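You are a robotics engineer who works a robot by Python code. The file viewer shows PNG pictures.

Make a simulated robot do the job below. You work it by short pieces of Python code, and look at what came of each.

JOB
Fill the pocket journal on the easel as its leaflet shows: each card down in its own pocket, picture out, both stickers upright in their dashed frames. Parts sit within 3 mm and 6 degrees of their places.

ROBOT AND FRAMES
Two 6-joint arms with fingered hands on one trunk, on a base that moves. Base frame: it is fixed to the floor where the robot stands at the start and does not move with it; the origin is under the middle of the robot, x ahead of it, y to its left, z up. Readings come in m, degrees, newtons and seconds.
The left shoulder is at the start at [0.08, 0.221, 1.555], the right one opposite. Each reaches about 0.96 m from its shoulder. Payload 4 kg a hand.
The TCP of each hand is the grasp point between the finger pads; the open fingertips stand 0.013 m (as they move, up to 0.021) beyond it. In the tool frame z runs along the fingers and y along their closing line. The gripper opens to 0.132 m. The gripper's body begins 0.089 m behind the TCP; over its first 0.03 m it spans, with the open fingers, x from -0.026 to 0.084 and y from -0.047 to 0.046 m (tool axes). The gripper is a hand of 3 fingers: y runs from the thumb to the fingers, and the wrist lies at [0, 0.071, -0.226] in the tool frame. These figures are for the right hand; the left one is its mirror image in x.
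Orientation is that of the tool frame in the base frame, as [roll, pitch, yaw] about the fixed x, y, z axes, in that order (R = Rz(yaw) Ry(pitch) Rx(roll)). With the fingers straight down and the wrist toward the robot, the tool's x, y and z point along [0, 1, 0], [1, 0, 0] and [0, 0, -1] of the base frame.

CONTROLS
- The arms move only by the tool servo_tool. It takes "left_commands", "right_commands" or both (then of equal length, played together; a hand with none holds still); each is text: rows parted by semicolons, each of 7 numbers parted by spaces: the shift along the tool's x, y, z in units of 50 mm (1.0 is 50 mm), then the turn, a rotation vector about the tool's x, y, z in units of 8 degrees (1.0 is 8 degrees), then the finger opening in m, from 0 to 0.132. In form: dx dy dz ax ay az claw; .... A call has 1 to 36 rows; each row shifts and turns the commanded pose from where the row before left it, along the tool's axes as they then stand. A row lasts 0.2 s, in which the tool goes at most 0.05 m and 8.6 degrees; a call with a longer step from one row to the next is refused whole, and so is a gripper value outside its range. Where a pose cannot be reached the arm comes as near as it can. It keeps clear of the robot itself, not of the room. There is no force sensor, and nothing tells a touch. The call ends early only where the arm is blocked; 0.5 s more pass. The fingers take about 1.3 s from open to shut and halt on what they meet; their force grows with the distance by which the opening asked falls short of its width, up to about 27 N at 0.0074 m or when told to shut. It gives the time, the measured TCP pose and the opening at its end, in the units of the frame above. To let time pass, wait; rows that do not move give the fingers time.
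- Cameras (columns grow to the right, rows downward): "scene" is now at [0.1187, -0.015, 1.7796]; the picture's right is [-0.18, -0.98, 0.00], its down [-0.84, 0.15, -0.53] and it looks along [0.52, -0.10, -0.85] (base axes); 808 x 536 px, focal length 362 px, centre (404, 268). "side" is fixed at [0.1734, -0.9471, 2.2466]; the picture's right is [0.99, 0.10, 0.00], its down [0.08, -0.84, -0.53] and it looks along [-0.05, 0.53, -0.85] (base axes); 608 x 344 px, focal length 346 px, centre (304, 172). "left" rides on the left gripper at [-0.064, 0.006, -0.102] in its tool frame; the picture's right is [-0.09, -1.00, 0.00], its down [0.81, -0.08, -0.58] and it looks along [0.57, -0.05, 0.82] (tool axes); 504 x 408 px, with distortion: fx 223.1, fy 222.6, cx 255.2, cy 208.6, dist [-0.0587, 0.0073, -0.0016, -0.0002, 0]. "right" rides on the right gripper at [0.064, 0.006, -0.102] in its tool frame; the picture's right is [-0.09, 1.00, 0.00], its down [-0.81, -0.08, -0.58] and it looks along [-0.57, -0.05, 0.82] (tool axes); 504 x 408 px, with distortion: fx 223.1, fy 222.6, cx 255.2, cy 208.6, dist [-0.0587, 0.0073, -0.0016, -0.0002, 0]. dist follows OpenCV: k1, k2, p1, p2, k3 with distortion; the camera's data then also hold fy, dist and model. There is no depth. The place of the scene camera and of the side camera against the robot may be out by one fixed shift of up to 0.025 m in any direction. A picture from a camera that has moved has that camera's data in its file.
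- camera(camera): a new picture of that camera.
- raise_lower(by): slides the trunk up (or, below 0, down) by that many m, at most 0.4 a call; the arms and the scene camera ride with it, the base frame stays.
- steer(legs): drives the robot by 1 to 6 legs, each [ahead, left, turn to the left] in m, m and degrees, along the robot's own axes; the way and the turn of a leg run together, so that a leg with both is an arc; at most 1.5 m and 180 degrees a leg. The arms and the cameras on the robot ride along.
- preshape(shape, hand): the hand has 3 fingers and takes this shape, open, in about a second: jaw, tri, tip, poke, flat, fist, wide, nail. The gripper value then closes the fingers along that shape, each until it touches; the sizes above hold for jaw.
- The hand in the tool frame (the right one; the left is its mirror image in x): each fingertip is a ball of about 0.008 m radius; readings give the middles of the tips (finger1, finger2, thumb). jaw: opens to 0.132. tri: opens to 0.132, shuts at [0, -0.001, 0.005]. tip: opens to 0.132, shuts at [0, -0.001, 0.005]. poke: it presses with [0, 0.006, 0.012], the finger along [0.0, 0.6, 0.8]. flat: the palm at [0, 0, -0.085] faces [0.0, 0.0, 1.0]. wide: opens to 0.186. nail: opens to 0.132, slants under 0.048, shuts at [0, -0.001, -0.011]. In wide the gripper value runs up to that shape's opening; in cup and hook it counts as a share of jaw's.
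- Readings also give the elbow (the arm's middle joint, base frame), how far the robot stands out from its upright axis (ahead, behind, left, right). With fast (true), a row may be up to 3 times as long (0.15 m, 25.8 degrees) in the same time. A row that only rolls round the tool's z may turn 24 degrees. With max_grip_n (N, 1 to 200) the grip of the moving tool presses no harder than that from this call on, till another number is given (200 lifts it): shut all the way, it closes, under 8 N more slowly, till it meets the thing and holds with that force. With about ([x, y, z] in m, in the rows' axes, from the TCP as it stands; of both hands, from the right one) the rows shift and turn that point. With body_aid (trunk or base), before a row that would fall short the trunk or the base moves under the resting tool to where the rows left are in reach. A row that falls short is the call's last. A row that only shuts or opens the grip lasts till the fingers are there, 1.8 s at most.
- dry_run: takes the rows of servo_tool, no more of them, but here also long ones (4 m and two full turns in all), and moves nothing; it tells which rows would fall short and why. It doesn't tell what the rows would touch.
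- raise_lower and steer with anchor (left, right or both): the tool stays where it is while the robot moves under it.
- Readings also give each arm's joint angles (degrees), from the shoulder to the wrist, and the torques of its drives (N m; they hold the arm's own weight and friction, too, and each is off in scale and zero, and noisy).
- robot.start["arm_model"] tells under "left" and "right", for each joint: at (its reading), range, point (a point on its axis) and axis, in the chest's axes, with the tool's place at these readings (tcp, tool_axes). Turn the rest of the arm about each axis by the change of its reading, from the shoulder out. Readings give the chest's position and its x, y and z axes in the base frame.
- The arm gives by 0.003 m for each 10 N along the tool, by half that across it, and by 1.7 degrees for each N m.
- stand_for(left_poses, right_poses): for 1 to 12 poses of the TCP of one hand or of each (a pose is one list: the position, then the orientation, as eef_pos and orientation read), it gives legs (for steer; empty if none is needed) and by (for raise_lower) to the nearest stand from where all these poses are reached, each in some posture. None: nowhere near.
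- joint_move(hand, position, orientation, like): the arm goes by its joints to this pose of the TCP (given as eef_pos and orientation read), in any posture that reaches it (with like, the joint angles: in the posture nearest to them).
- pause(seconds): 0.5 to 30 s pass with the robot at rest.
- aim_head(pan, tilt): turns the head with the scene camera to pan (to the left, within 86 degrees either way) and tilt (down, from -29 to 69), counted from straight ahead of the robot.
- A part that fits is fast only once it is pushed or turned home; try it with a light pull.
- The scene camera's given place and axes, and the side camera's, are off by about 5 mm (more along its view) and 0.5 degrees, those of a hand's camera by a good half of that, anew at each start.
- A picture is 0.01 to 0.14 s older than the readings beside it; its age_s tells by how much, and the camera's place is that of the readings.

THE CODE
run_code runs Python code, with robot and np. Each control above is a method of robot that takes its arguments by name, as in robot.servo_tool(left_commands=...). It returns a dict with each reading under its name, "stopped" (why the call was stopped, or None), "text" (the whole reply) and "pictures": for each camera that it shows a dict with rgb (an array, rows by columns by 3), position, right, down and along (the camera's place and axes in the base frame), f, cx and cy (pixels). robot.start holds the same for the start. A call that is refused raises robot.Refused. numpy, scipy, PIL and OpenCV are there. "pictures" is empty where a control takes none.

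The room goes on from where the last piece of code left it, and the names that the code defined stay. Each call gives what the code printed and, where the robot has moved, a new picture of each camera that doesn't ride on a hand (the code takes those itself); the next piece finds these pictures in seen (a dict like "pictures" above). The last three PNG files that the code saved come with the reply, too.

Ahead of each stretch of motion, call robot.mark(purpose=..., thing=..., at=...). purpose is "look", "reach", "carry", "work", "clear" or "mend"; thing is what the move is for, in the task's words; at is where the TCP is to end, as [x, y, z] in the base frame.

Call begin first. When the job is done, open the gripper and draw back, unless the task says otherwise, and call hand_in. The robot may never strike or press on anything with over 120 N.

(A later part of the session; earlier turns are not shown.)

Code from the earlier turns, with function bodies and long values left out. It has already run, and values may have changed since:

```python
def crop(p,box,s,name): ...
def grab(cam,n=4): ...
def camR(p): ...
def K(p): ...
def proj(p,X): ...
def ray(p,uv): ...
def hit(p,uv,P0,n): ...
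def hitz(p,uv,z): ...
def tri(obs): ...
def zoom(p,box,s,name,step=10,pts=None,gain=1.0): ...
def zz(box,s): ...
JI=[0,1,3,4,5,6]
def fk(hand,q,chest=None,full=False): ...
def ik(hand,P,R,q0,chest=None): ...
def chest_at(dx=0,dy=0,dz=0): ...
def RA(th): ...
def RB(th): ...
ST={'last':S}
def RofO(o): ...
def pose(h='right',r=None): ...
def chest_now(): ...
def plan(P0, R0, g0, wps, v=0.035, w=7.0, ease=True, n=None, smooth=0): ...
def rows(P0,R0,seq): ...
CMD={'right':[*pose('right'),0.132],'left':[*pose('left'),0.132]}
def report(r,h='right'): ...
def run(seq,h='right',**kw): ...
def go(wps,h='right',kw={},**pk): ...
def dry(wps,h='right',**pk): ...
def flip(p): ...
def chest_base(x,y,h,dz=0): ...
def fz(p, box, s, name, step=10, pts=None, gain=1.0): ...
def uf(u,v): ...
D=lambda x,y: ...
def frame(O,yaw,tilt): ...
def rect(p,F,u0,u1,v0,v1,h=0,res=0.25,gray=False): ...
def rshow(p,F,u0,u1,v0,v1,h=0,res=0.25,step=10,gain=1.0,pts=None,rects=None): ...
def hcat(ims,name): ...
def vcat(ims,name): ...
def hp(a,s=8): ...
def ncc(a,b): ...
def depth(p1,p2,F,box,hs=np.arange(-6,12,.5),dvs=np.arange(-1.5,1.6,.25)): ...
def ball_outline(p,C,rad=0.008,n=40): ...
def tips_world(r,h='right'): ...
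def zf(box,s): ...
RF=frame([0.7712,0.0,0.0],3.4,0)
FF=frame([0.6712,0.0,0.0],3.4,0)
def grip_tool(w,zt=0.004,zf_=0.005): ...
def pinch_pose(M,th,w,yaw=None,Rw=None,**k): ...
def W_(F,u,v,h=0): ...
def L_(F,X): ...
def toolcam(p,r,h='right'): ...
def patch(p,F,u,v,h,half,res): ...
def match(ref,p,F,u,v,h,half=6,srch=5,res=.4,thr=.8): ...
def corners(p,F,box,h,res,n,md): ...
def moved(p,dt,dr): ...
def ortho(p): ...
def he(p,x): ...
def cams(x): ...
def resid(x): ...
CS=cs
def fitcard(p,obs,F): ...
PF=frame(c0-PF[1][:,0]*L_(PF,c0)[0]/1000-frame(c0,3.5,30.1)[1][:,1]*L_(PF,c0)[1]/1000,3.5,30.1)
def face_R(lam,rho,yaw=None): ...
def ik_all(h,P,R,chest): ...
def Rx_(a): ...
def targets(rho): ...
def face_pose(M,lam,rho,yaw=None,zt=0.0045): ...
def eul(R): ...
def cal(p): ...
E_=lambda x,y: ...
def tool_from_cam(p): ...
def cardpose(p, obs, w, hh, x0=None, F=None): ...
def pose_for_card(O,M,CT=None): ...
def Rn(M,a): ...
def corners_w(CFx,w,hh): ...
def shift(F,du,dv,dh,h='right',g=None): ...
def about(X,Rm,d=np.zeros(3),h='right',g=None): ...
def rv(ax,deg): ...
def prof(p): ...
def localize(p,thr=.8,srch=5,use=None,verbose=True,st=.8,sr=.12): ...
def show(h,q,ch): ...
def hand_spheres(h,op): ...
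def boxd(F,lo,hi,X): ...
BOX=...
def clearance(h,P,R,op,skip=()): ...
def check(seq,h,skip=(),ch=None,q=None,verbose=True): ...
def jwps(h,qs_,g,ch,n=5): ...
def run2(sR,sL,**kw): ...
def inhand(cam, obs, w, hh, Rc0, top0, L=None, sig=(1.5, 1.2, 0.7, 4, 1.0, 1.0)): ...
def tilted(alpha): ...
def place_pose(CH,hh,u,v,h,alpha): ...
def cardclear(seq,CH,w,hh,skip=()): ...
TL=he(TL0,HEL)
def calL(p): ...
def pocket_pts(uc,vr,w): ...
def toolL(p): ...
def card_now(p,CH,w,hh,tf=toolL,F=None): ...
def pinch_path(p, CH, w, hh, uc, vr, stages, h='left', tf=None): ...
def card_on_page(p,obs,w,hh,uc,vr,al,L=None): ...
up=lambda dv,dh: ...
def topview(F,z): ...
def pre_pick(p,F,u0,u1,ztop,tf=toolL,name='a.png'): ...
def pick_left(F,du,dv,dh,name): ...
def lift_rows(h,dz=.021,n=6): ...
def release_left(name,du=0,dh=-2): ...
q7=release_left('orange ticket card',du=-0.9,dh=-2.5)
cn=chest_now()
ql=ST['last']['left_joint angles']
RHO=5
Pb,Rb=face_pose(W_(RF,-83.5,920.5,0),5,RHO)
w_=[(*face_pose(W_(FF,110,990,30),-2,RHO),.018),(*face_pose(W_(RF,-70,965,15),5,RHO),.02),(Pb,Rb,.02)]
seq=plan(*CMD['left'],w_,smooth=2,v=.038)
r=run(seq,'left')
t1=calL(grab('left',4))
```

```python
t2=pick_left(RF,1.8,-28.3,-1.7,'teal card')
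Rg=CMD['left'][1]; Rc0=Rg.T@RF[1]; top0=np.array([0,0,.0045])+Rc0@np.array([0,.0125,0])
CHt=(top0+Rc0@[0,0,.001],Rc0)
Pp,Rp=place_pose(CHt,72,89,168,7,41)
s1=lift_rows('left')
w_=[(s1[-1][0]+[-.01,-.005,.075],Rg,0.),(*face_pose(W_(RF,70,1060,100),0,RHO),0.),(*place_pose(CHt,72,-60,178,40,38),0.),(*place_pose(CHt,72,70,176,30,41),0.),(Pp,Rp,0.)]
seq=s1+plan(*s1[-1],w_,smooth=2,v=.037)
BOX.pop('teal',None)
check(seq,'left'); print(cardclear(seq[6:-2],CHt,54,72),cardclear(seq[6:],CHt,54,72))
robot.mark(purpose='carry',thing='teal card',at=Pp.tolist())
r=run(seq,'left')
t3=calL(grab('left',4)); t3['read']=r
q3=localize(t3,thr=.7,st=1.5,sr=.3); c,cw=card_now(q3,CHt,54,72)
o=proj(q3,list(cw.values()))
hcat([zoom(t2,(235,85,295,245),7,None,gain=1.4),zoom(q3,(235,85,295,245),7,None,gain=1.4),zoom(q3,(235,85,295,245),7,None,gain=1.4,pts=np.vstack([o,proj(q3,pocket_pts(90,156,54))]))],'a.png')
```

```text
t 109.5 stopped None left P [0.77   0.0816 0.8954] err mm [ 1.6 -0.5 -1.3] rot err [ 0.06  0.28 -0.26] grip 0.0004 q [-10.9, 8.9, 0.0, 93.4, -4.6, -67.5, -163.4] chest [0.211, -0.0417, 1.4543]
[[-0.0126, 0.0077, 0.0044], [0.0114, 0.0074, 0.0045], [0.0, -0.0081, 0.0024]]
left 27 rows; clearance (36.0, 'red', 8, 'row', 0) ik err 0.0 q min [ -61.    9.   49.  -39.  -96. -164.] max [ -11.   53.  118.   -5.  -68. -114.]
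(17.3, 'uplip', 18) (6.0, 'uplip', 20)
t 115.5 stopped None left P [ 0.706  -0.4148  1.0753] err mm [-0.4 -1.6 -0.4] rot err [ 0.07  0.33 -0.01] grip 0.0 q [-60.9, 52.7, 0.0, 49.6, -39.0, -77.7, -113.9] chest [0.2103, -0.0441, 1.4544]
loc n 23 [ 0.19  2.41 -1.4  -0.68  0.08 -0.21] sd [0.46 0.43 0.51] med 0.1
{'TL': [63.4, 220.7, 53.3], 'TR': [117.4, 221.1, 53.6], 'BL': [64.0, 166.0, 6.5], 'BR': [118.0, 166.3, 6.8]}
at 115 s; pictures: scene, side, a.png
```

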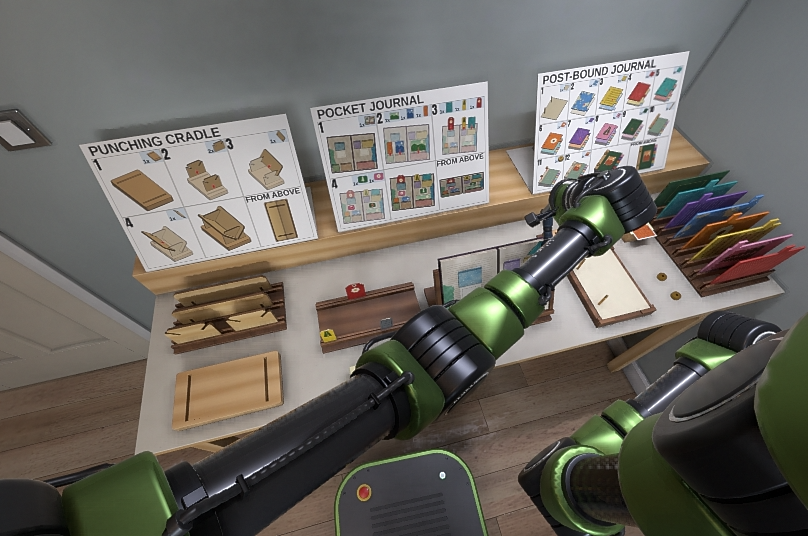

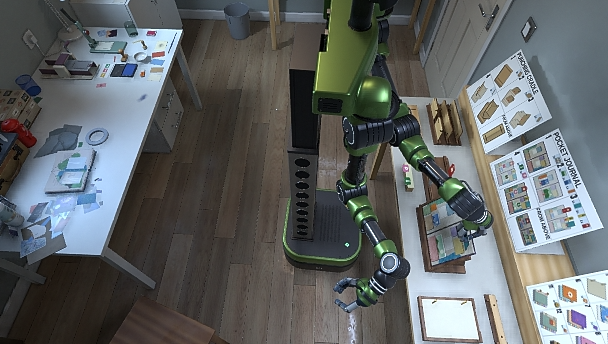

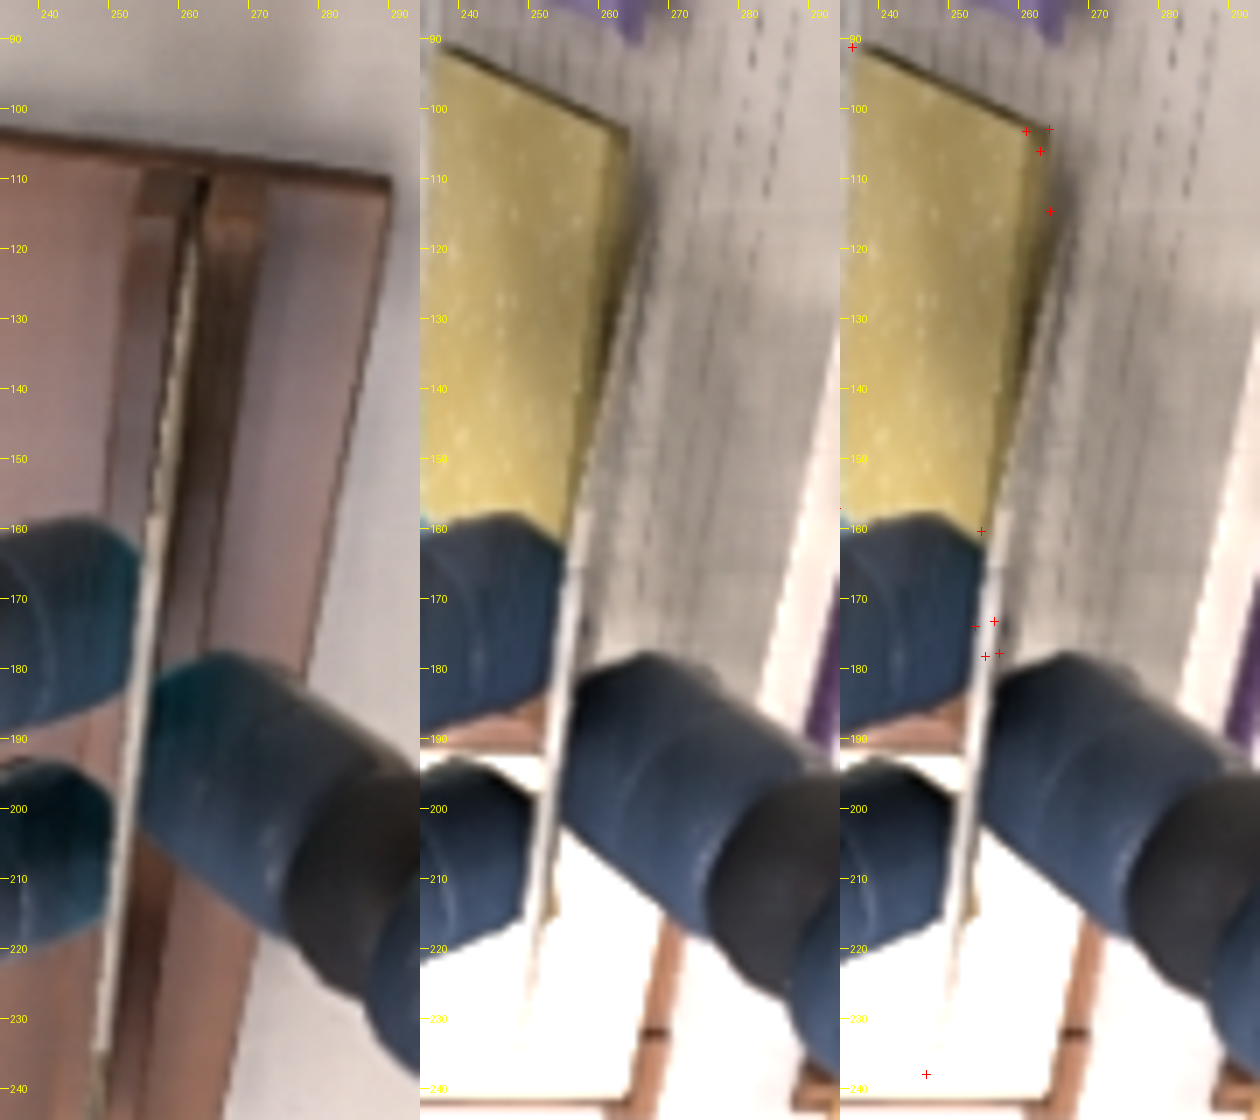

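```python
Lt={'TL':(-24,0,0),'TR':(24,0,0),'SL':(-27,-3,0),'BL':(-27,-69,0)}
CHt=inhand(TL,{'BL':(266,116.5),'TL':(256.5,165.5),'SL':(257.6,157.3),'TR':(249,234.8)},54,72,Rc0,top0,L=Lt,sig=(3,.8,2,4,2,.7))
c,cw=card_now(q3,CHt,54,72)
STGU=[(41,9.5,1.0),(39,6,0),(35,2.0,0),(28,.3,0),(21,-1.2,0)]
w_=pinch_path(q3,CHt,54,72,89.6,156,STGU)
seq=plan(*CMD['left'],w_,v=.0045); check(seq,'left')
robot.mark(purpose='work',thing='teal card',at=seq[-1][0].tolist())
r=run(seq,'left')
t4=calL(grab('left',4)); t4['read']=r
q4=localize(t4,thr=.7,st=1.5,sr=.3)
Pt,Rt=toolL(q4); print('pinch',L_(PF,Pt+Rt@[0,0,.0045]))
zoom(q4,(215,95,295,250),7,'a.png',gain=1.2,step=5)
rshow(q4,PF,48,88,141,176,h=1,res=.06,step=5,gain=1.5).save('b.png')
```

```text
in hand [-0.1 -0.1 -0.1  0.2  0.1  0.4] res [ 0.  -0.1 -0.   0.2  0.  -0.1 -0.  -0. ]
{'TL': [63.2, 221.2, 52.3], 'TR': [117.2, 221.9, 52.8], 'BL': [64.3, 166.6, 5.4], 'BR': [118.3, 167.3, 5.9]}
L 59.6 du -1.7
left 7 rows; clearance (18.5, 'jtop', 0, 'row', 6) ik err 0.0 q min [ -60.   52.   45.  -39.  -77. -114.] max [ -59.   54.   50.  -39.  -74. -113.]
t 117.8 stopped None left P [ 0.7244 -0.4097  1.0641] err mm [-0.8  0.7  1.2] rot err [-0.   -0.08  0.12] grip 0.0 q [-59.4, 53.8, 0.0, 45.4, -39.3, -74.1, -112.9] chest [0.2101, -0.044, 1.4544]
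loc n 31 [-1.23  0.04 -0.04 -0.22 -0.06  0.07] sd [0.43 0.38 0.4 ] med 0.23
pinch [ 88.1389 212.3729  22.8135]
at 118 s; pictures: scene, side, a.png, b.png
```

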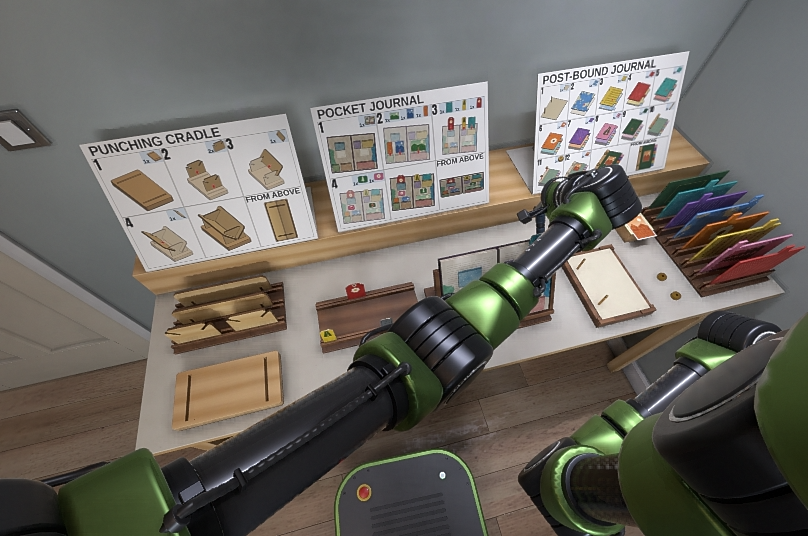

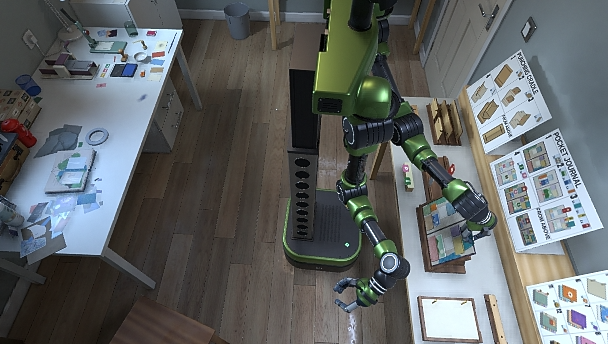

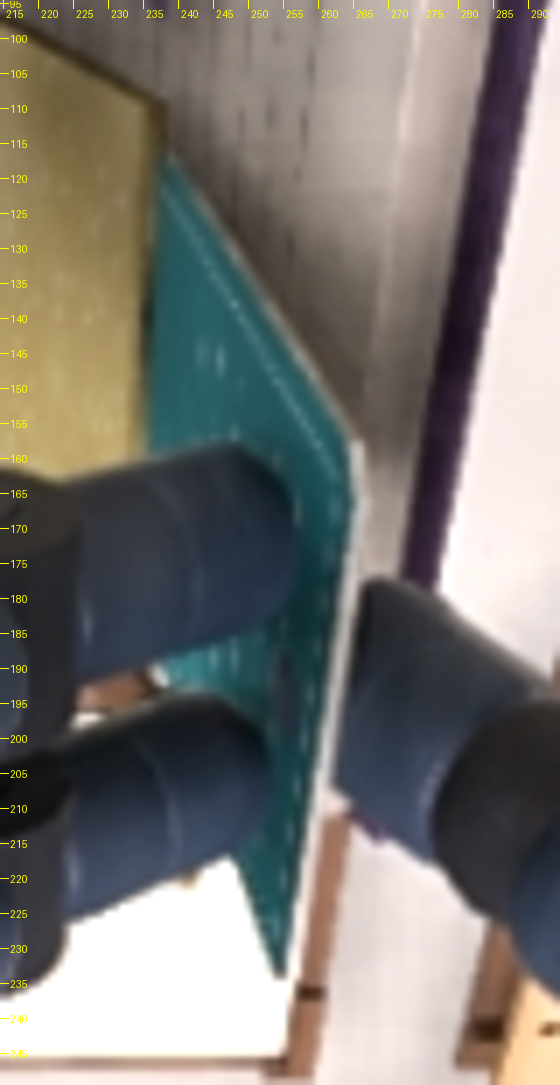

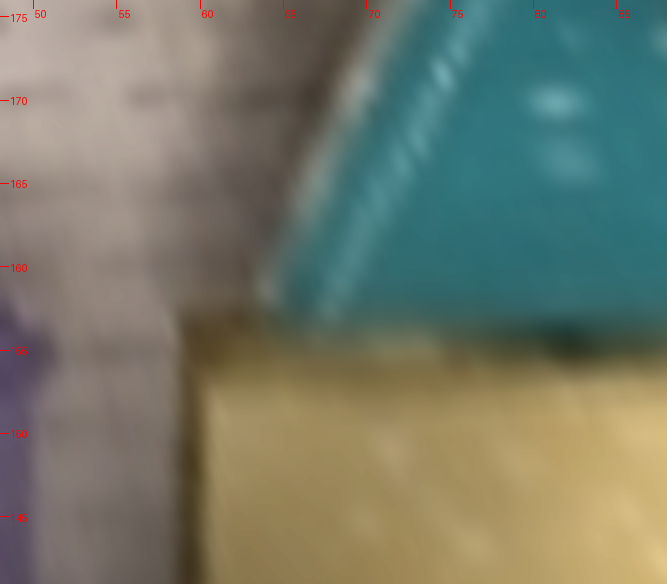

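```python
def release_up(name,du=0,dh=-3,fin=(24,22)):
    P1,R1,_=shift(PF,du,0.2,dh,'left')
    seq=plan(*CMD['left'],[(P1,R1,0.)],n=2)+[(P1,R1,0.006),(P1,R1,0.006)]
    up=lambda dv,dh:P1+PF[1]@np.array([0,dv,dh])/1000
    seq+=plan(P1,R1,.006,[(up(17,0),R1,.006),(up(*fin),R1,.012)],v=.009,smooth=1)
    check(seq,'left')
    robot.mark(purpose='clear',thing=name,at=seq[-1][0].tolist())
    r=run(seq,'left')
    p=calL(grab('left',4)); p['read']=r
    return localize(p,thr=.7,st=1.5,sr=.3)
q7=release_up('teal card')
rshow(q7,PF,0,135,110,230,h=1.4,res=.15,gain=1.3).save('a.png')
```

```text
left 10 rows; clearance (17.1, 'jtop', 0, 'row', 1) ik err 0.0 q min [ -59.   54.   44.  -39.  -78. -116.] max [ -58.   55.   49.  -38.  -73. -113.]
t 120.8 stopped None left P [ 0.7221 -0.4128  1.0934] err mm [ 1.2 -2.2  0. ] rot err [-0.   -0.08  0.12] grip 0.0127 q [-59.7, 54.1, 0.0, 49.8, -38.7, -77.9, -115.7] chest [0.2103, -0.044, 1.4544]
loc n 25 [ 1.17  1.89 -0.38 -0.45  0.11 -0.02] sd [0.55 0.52 0.61] med 0.19
at 121 s; pictures: scene, side, a.png
```

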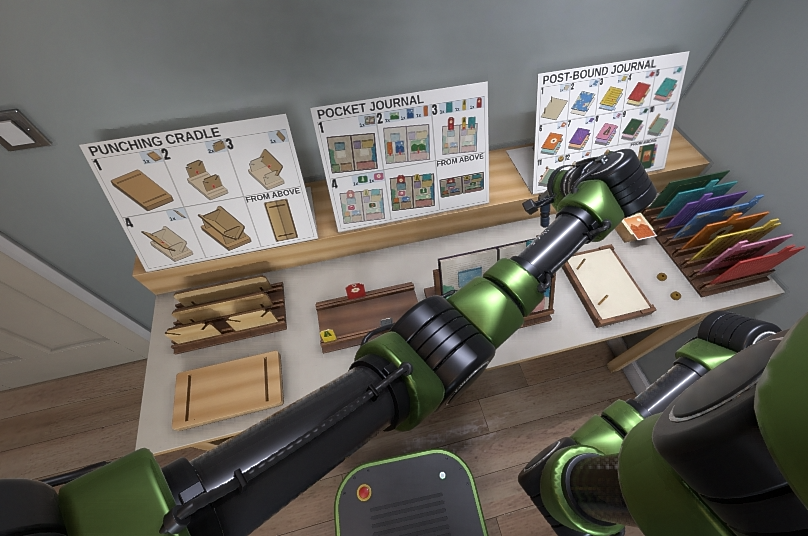

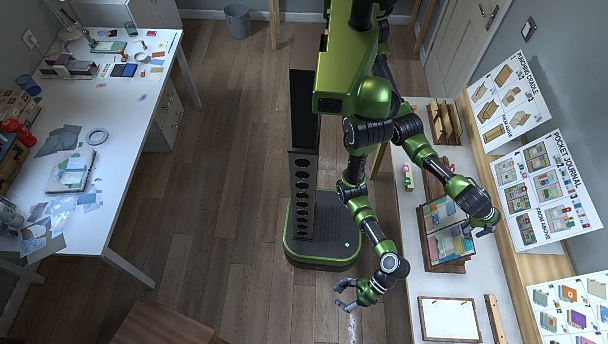

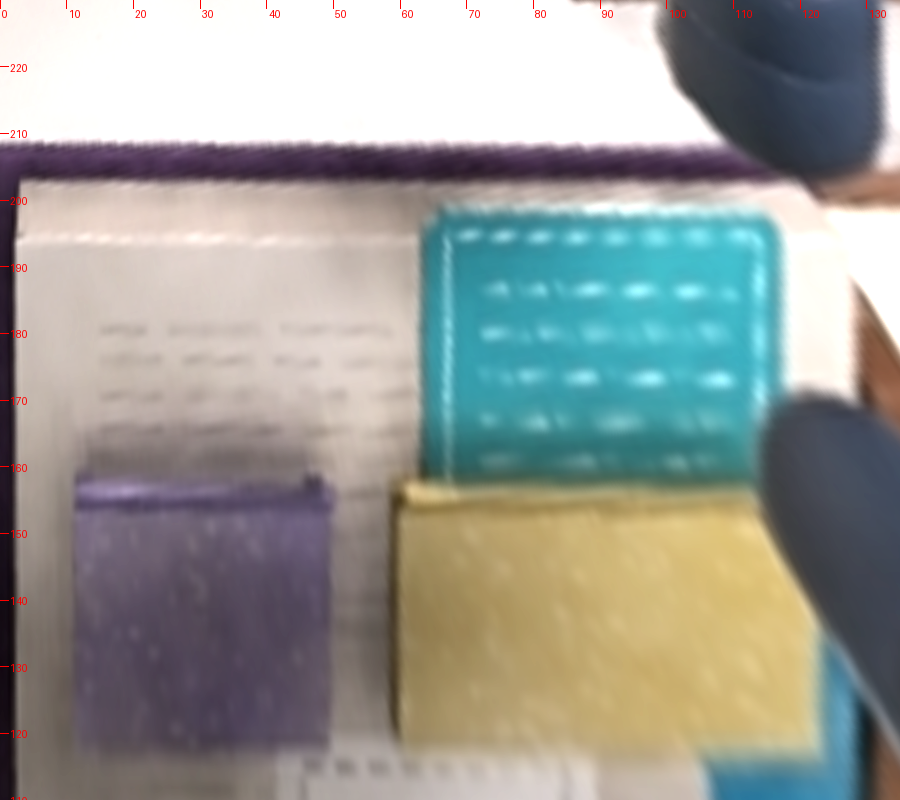

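```python
BOX['tealIn']=(PF,(63,156,0),(117,200,1.5))
Pb,Rb=face_pose(W_(FF,-81.5,922,-.7),5,RHO)
w_=[(*face_pose(W_(PF,-110,215,55),-2,RHO),.018),(*face_pose(W_(FF,-65,970,0),5,RHO),.02),(Pb,Rb,.02)]
seq=plan(*CMD['left'],w_,smooth=2,v=.04); check(seq,'left')
robot.mark(purpose='reach',thing='yellow tag card',at=Pb.tolist())
r=run(seq,'left')
y1=calL(grab('left',4)); y1['read']=r
pin=pre_pick(y1,FF,-96,-66,904.5)
zoom(y1,(190,60,320,290),4.5,'b.png',gain=1.2,step=10)
```

```text
left 18 rows; clearance (14.9, 'yellow', 0, 'row', 17) ik err 0.0 q min [ -59.   -5.   53.  -38.  -94. -161.] max [ -14.   52.  119.   -6.  -75. -117.]
t 125.4 stopped None left P [0.667  0.08   0.9269] err mm [-0.4 -1.8  0.4] rot err [-0.32  0.06  0.06] grip 0.0191 q [-14.3, -5.4, 0.0, 115.1, -6.5, -74.9, -160.5] chest [0.2082, -0.041, 1.4544]
pinch [-79.1 921.3   1. ]
at 125 s; pictures: scene, side, a.png, b.png
```

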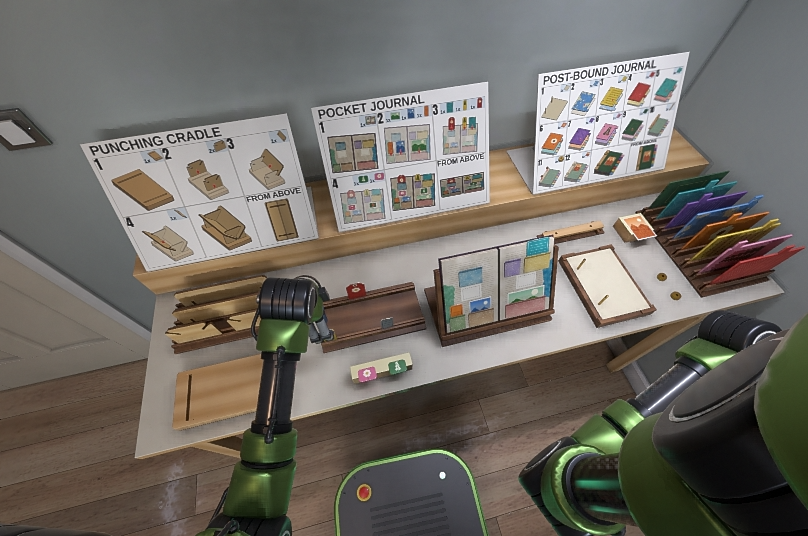

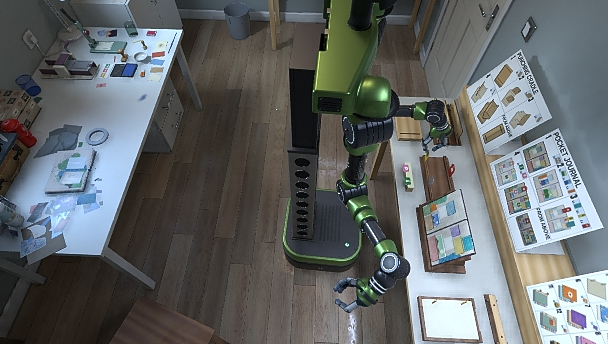

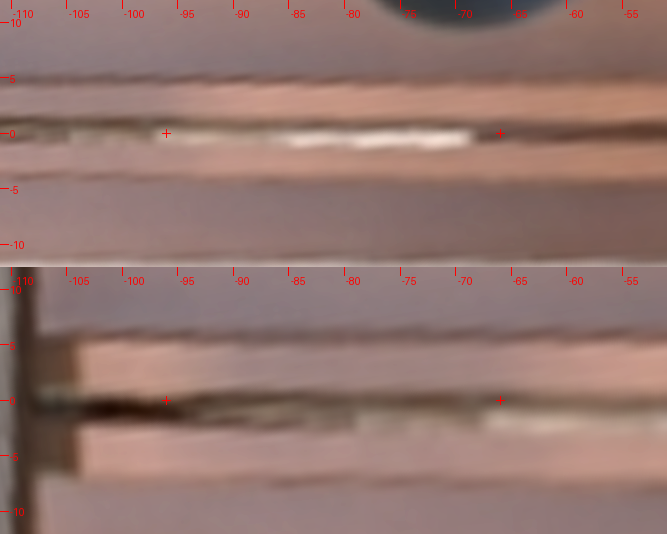

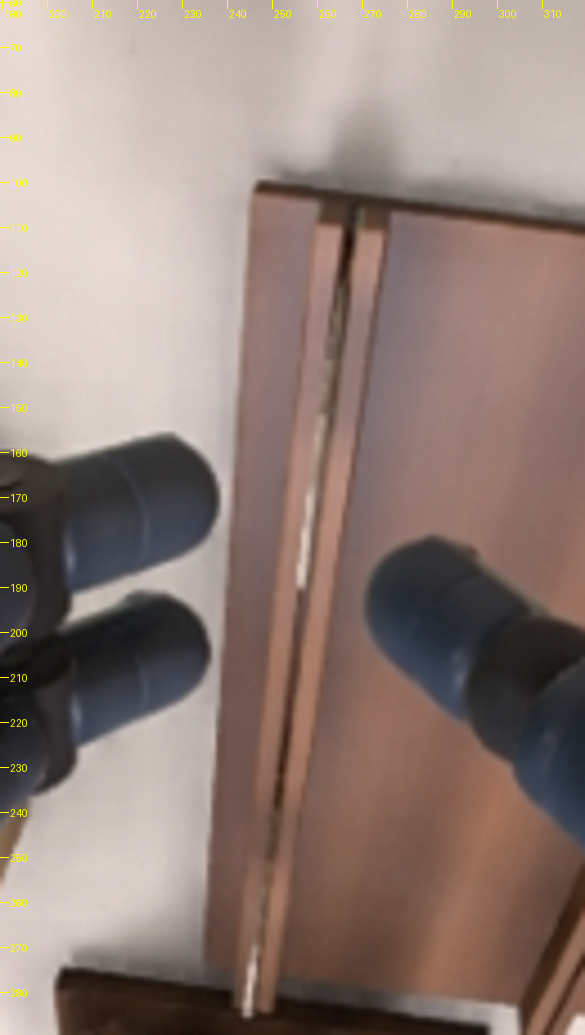

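```python
y2=pick_left(FF,0.7,-32.8,-0.4,'yellow tag card')
Rg=CMD['left'][1]; Rc0=Rg.T@FF[1]; top0=np.array([0,0,.0045])+Rc0@np.array([0,.016,0])
CHy=(top0+Rc0@[0,0,.0005],Rc0)
Pp,Rp=place_pose(CHy,74,29,168,7,38)
s1=lift_rows('left')
w_=[(s1[-1][0]+[0,-.01,.065],Rg,0.),(*face_pose(W_(FF,80,1055,5),2,RHO),0.),(*place_pose(CHy,74,-60,178,38,36),0.),(*place_pose(CHy,74,15,176,28,38),0.),(Pp,Rp,0.)]
seq=s1+plan(*s1[-1],w_,smooth=2,v=.037)
BOX.pop('yellow',None)
check(seq,'left'); print(cardclear(seq[6:-2],CHy,30,74),cardclear(seq[6:],CHy,30,74))
robot.mark(purpose='carry',thing='yellow tag card',at=Pp.tolist())
r=run(seq,'left')
y3=calL(grab('left',4)); y3['read']=r
q3=localize(y3,thr=.7,st=1.5,sr=.3); c,cw=card_now(q3,CHy,30,74)
o=proj(q3,list(cw.values()))
hcat([zoom(y2,(235,105,290,235),8,None,gain=1.4,step=5),zoom(q3,(235,105,290,235),8,None,gain=1.2,step=5),zoom(q3,(235,105,290,235),8,None,gain=1.2,pts=np.vstack([o,proj(q3,pocket_pts(30,156,30))]))],'a.png')
```

```text
t 127.8 stopped None left P [0.6663 0.0803 0.8946] err mm [-1.6 -0.8  0.9] rot err [-0.02 -0.02  0.06] grip 0.0 q [-14.4, -6.3, 0.0, 110.4, -6.8, -69.4, -159.7] chest [0.2082, -0.041, 1.4544]
[[-0.013, 0.0077, 0.0058], [0.0126, 0.007, 0.0049], [0.0003, -0.0061, 0.0031]]
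left 24 rows; clearance (33.7, 'jtop', 0, 'row', 23) ik err 0.0 q min [ -57.   -6.   67.  -34.  -97. -161.] max [ -14.   44.  121.   -6.  -70. -122.]
(19.0, 'uplip', 15) (6.0, 'uplip', 17)
t 133.1 stopped None left P [ 0.7063 -0.355   1.0753] err mm [ 0.5 -1.9  0.7] rot err [-0.21  0.3   0.03] grip 0.0 q [-57.2, 43.2, 0.0, 68.3, -34.0, -84.4, -122.4] chest [0.21, -0.0434, 1.4546]
loc n 23 [-1.34  1.29  0.3  -0.48  0.07  0.24] sd [0.52 0.35 0.3 ] med 0.16
{'TL': [14.7, 226.6, 52.0], 'TR': [44.7, 226.9, 52.0], 'BL': [15.5, 168.0, 6.7], 'BR': [45.5, 168.4, 6.8]}
at 133 s; pictures: scene, side, a.png
```

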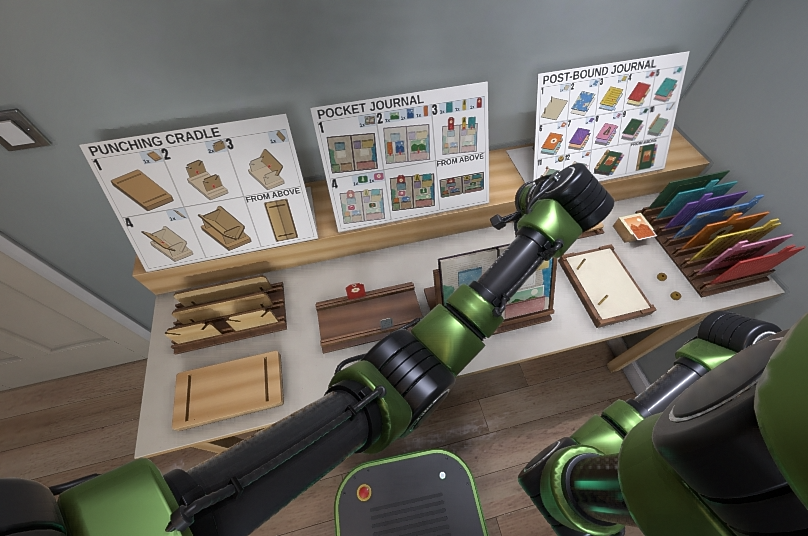

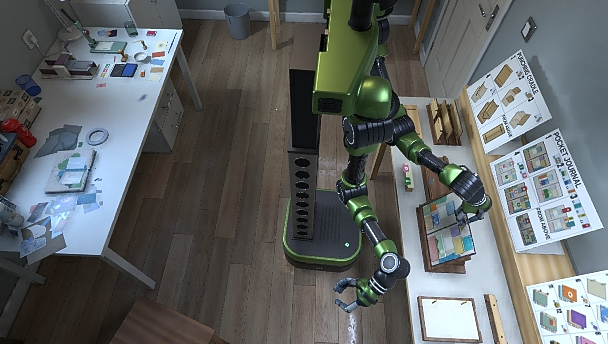

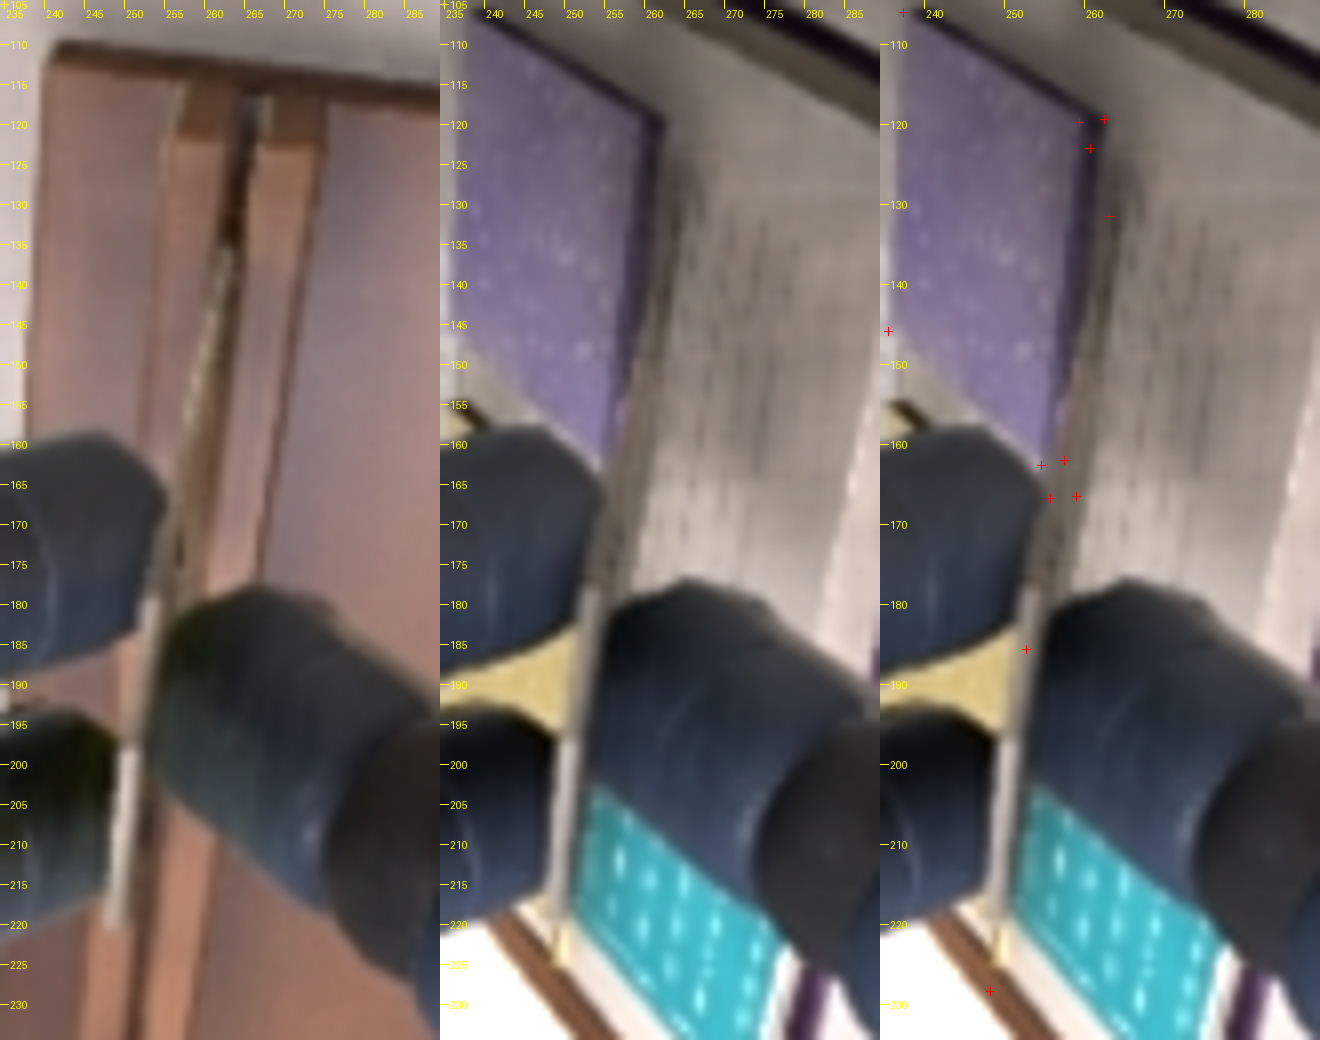

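```python
Ly={'TL':(-7.5,0,0),'TR':(7.5,0,0),'SL':(-15,-7.5,0),'BL':(-15,-74,0)}
CHy=inhand(TL,{'BL':(264,130),'TL':(250.8,196.8),'SL':(253.3,178.2),'TR':(249,219.3)},30,74,Rc0,top0,L=Ly,sig=(3,.6,2,4,2,.4))
c,cw=card_now(q3,CHy,30,74)
STGU=[(38,9.5,1.0),(36,6,0),(32,1.5,0),(26,0,0),(19,-1.8,0)]
w_=pinch_path(q3,CHy,30,74,29.8,156,STGU)
seq=plan(*CMD['left'],w_,v=.0045); check(seq,'left')
robot.mark(purpose='work',thing='yellow tag card',at=seq[-1][0].tolist())
r=run(seq,'left')
y4=calL(grab('left',4)); y4['read']=r
q4=localize(y4,thr=.7,st=1.5,sr=.3)
Pt,Rt=toolL(q4); print('pinch',L_(PF,Pt+Rt@[0,0,.0045]))
zoom(q4,(215,105,295,240),7,'a.png',gain=1.2,step=5)
rshow(q4,PF,0,40,141,176,h=1,res=.06,step=5,gain=1.5).save('b.png')
```

```text
in hand [-0.5  0.3  0.6  0.8  0.9 -0.5] res [-0.1  0.6 -0.1  0.7  0.2 -0.8 -0.  -0.5]
{'TL': [14.4, 226.6, 52.7], 'TR': [44.4, 227.0, 52.2], 'BL': [14.5, 168.6, 6.7], 'BR': [44.5, 169.1, 6.2]}
L 57.7 du 0.3
left 8 rows; clearance (13.5, 'jtop', 0, 'row', 7) ik err 0.0 q min [ -57.   43.   63.  -34.  -84. -122.] max [ -56.   44.   68.  -34.  -80. -122.]
t 135.0 stopped None left P [ 0.7227 -0.3536  1.0595] err mm [ 0.3 -1.2  1.1] rot err [-0.3   0.19  0.04] grip 0.0 q [-55.8, 44.1, 0.0, 64.0, -33.7, -80.8, -121.5] chest [0.21, -0.0431, 1.4546]
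loc n 22 [-1.21  0.58  0.66 -0.18 -0.03  0.19] sd [0.41 0.47 0.33] med 0.25
pinch [ 31.2358 209.3824  19.8858]
at 135 s; pictures: scene, side, a.png, b.png
```

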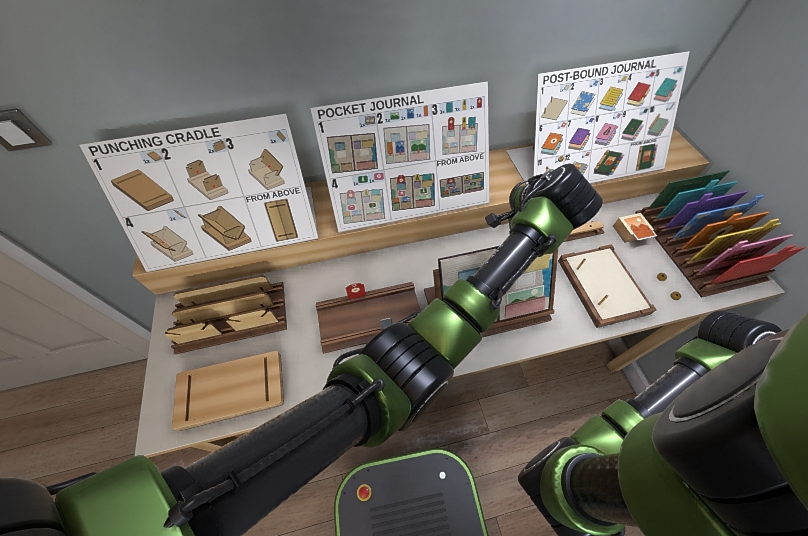

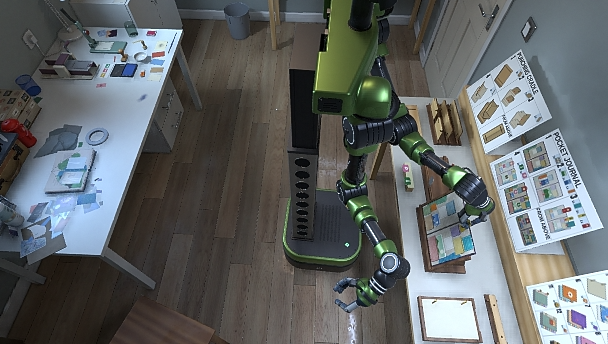

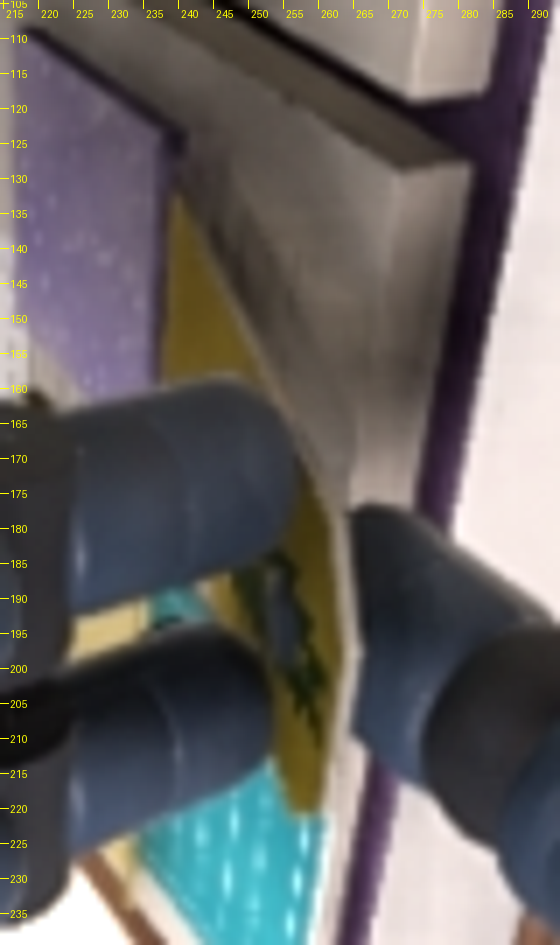

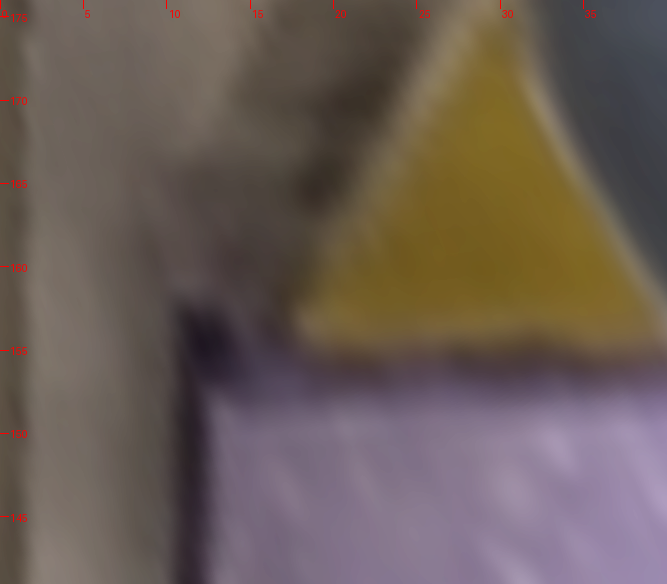

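```python
q7=release_up('yellow tag card',du=-1.4)
rshow(q7,PF,0,135,110,230,h=1.4,res=.15)
```

```text
left 10 rows; clearance (12.1, 'jtop', 0, 'row', 1) ik err 0.0 q min [ -56.   44.   63.  -34.  -84. -124.] max [ -55.   45.   67.  -33.  -80. -122.]
t 138.2 stopped None left P [ 0.7174 -0.3529  1.0883] err mm [-0.7 -1.6 -0.6] rot err [-0.3   0.19  0.04] grip 0.0131 q [-56.2, 44.8, 0.0, 67.8, -33.5, -84.7, -123.7] chest [0.21, -0.0433, 1.4546]
loc n 26 [-1.45  0.99  0.42 -0.22  0.01  0.41] sd [0.58 0.51 0.31] med 0.21
at 138 s; pictures: scene, side
```

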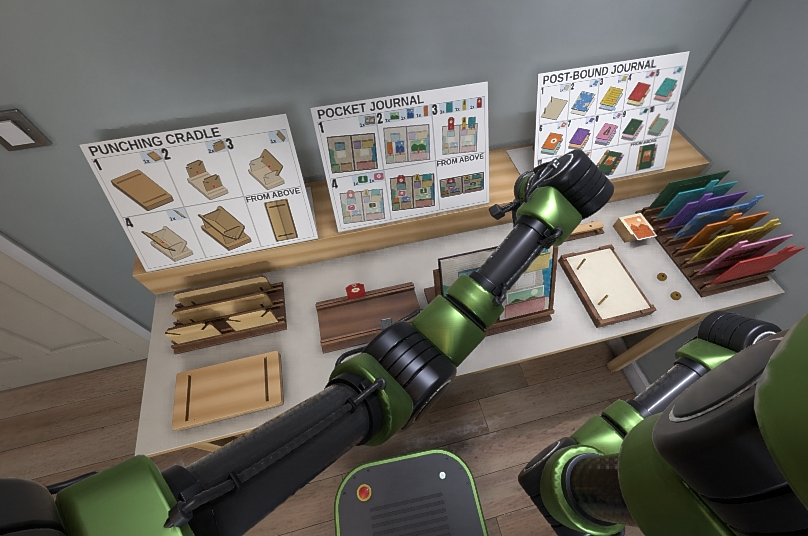

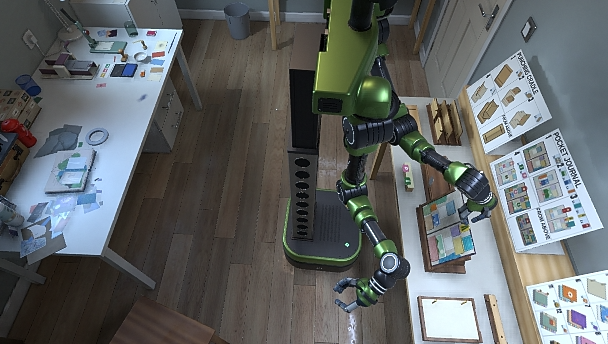

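```python
import inspect
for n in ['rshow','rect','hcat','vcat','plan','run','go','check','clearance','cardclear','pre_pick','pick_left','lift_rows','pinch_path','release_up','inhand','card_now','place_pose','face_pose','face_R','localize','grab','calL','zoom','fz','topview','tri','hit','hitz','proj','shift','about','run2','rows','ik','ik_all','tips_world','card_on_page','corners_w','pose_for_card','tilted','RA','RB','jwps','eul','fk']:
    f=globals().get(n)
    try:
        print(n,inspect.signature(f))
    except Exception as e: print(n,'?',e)
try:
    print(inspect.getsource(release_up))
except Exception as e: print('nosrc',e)
print(BOX.keys())
im=rshow(q7,PF,0,135,110,230,h=1.4,res=.15)
print(type(im))
```

```text
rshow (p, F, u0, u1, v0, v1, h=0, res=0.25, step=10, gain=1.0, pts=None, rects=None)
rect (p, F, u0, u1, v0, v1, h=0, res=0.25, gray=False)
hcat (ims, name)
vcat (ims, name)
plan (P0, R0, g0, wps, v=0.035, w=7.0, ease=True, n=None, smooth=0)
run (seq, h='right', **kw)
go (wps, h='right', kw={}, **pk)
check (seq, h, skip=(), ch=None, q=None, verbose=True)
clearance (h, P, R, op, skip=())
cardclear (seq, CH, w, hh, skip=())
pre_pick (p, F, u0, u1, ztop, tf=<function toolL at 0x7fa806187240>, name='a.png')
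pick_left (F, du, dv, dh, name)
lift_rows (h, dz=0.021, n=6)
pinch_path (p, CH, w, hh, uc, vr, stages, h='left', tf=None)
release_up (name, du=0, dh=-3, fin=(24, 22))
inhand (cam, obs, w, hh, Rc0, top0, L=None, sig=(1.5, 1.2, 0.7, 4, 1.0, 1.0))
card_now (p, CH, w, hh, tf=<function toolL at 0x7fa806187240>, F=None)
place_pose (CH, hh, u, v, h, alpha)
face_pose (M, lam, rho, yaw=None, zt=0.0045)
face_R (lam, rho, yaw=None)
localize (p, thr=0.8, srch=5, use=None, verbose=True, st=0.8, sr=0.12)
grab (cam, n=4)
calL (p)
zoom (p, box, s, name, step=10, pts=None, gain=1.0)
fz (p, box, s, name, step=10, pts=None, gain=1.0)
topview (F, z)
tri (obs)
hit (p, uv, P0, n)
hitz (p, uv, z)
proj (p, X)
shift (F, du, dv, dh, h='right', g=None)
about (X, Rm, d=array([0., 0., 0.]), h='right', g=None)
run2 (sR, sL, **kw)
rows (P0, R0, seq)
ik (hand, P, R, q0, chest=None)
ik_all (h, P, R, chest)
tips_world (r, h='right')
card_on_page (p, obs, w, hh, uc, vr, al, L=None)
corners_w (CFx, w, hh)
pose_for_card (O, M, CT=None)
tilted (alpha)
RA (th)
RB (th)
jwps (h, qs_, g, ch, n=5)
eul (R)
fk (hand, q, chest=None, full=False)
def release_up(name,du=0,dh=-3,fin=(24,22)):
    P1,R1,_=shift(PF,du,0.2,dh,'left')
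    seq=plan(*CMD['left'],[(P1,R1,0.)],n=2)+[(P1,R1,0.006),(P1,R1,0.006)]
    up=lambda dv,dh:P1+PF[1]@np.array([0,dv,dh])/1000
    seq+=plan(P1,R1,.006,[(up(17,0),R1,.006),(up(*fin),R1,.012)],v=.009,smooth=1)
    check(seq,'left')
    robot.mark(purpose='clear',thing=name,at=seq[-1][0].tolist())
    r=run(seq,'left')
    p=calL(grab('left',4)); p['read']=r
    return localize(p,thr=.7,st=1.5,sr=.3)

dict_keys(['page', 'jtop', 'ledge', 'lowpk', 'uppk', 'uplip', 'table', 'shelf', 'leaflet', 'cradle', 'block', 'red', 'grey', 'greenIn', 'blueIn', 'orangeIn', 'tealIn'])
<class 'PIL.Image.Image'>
at 138 s; pictures: none, as the robot has not moved
```

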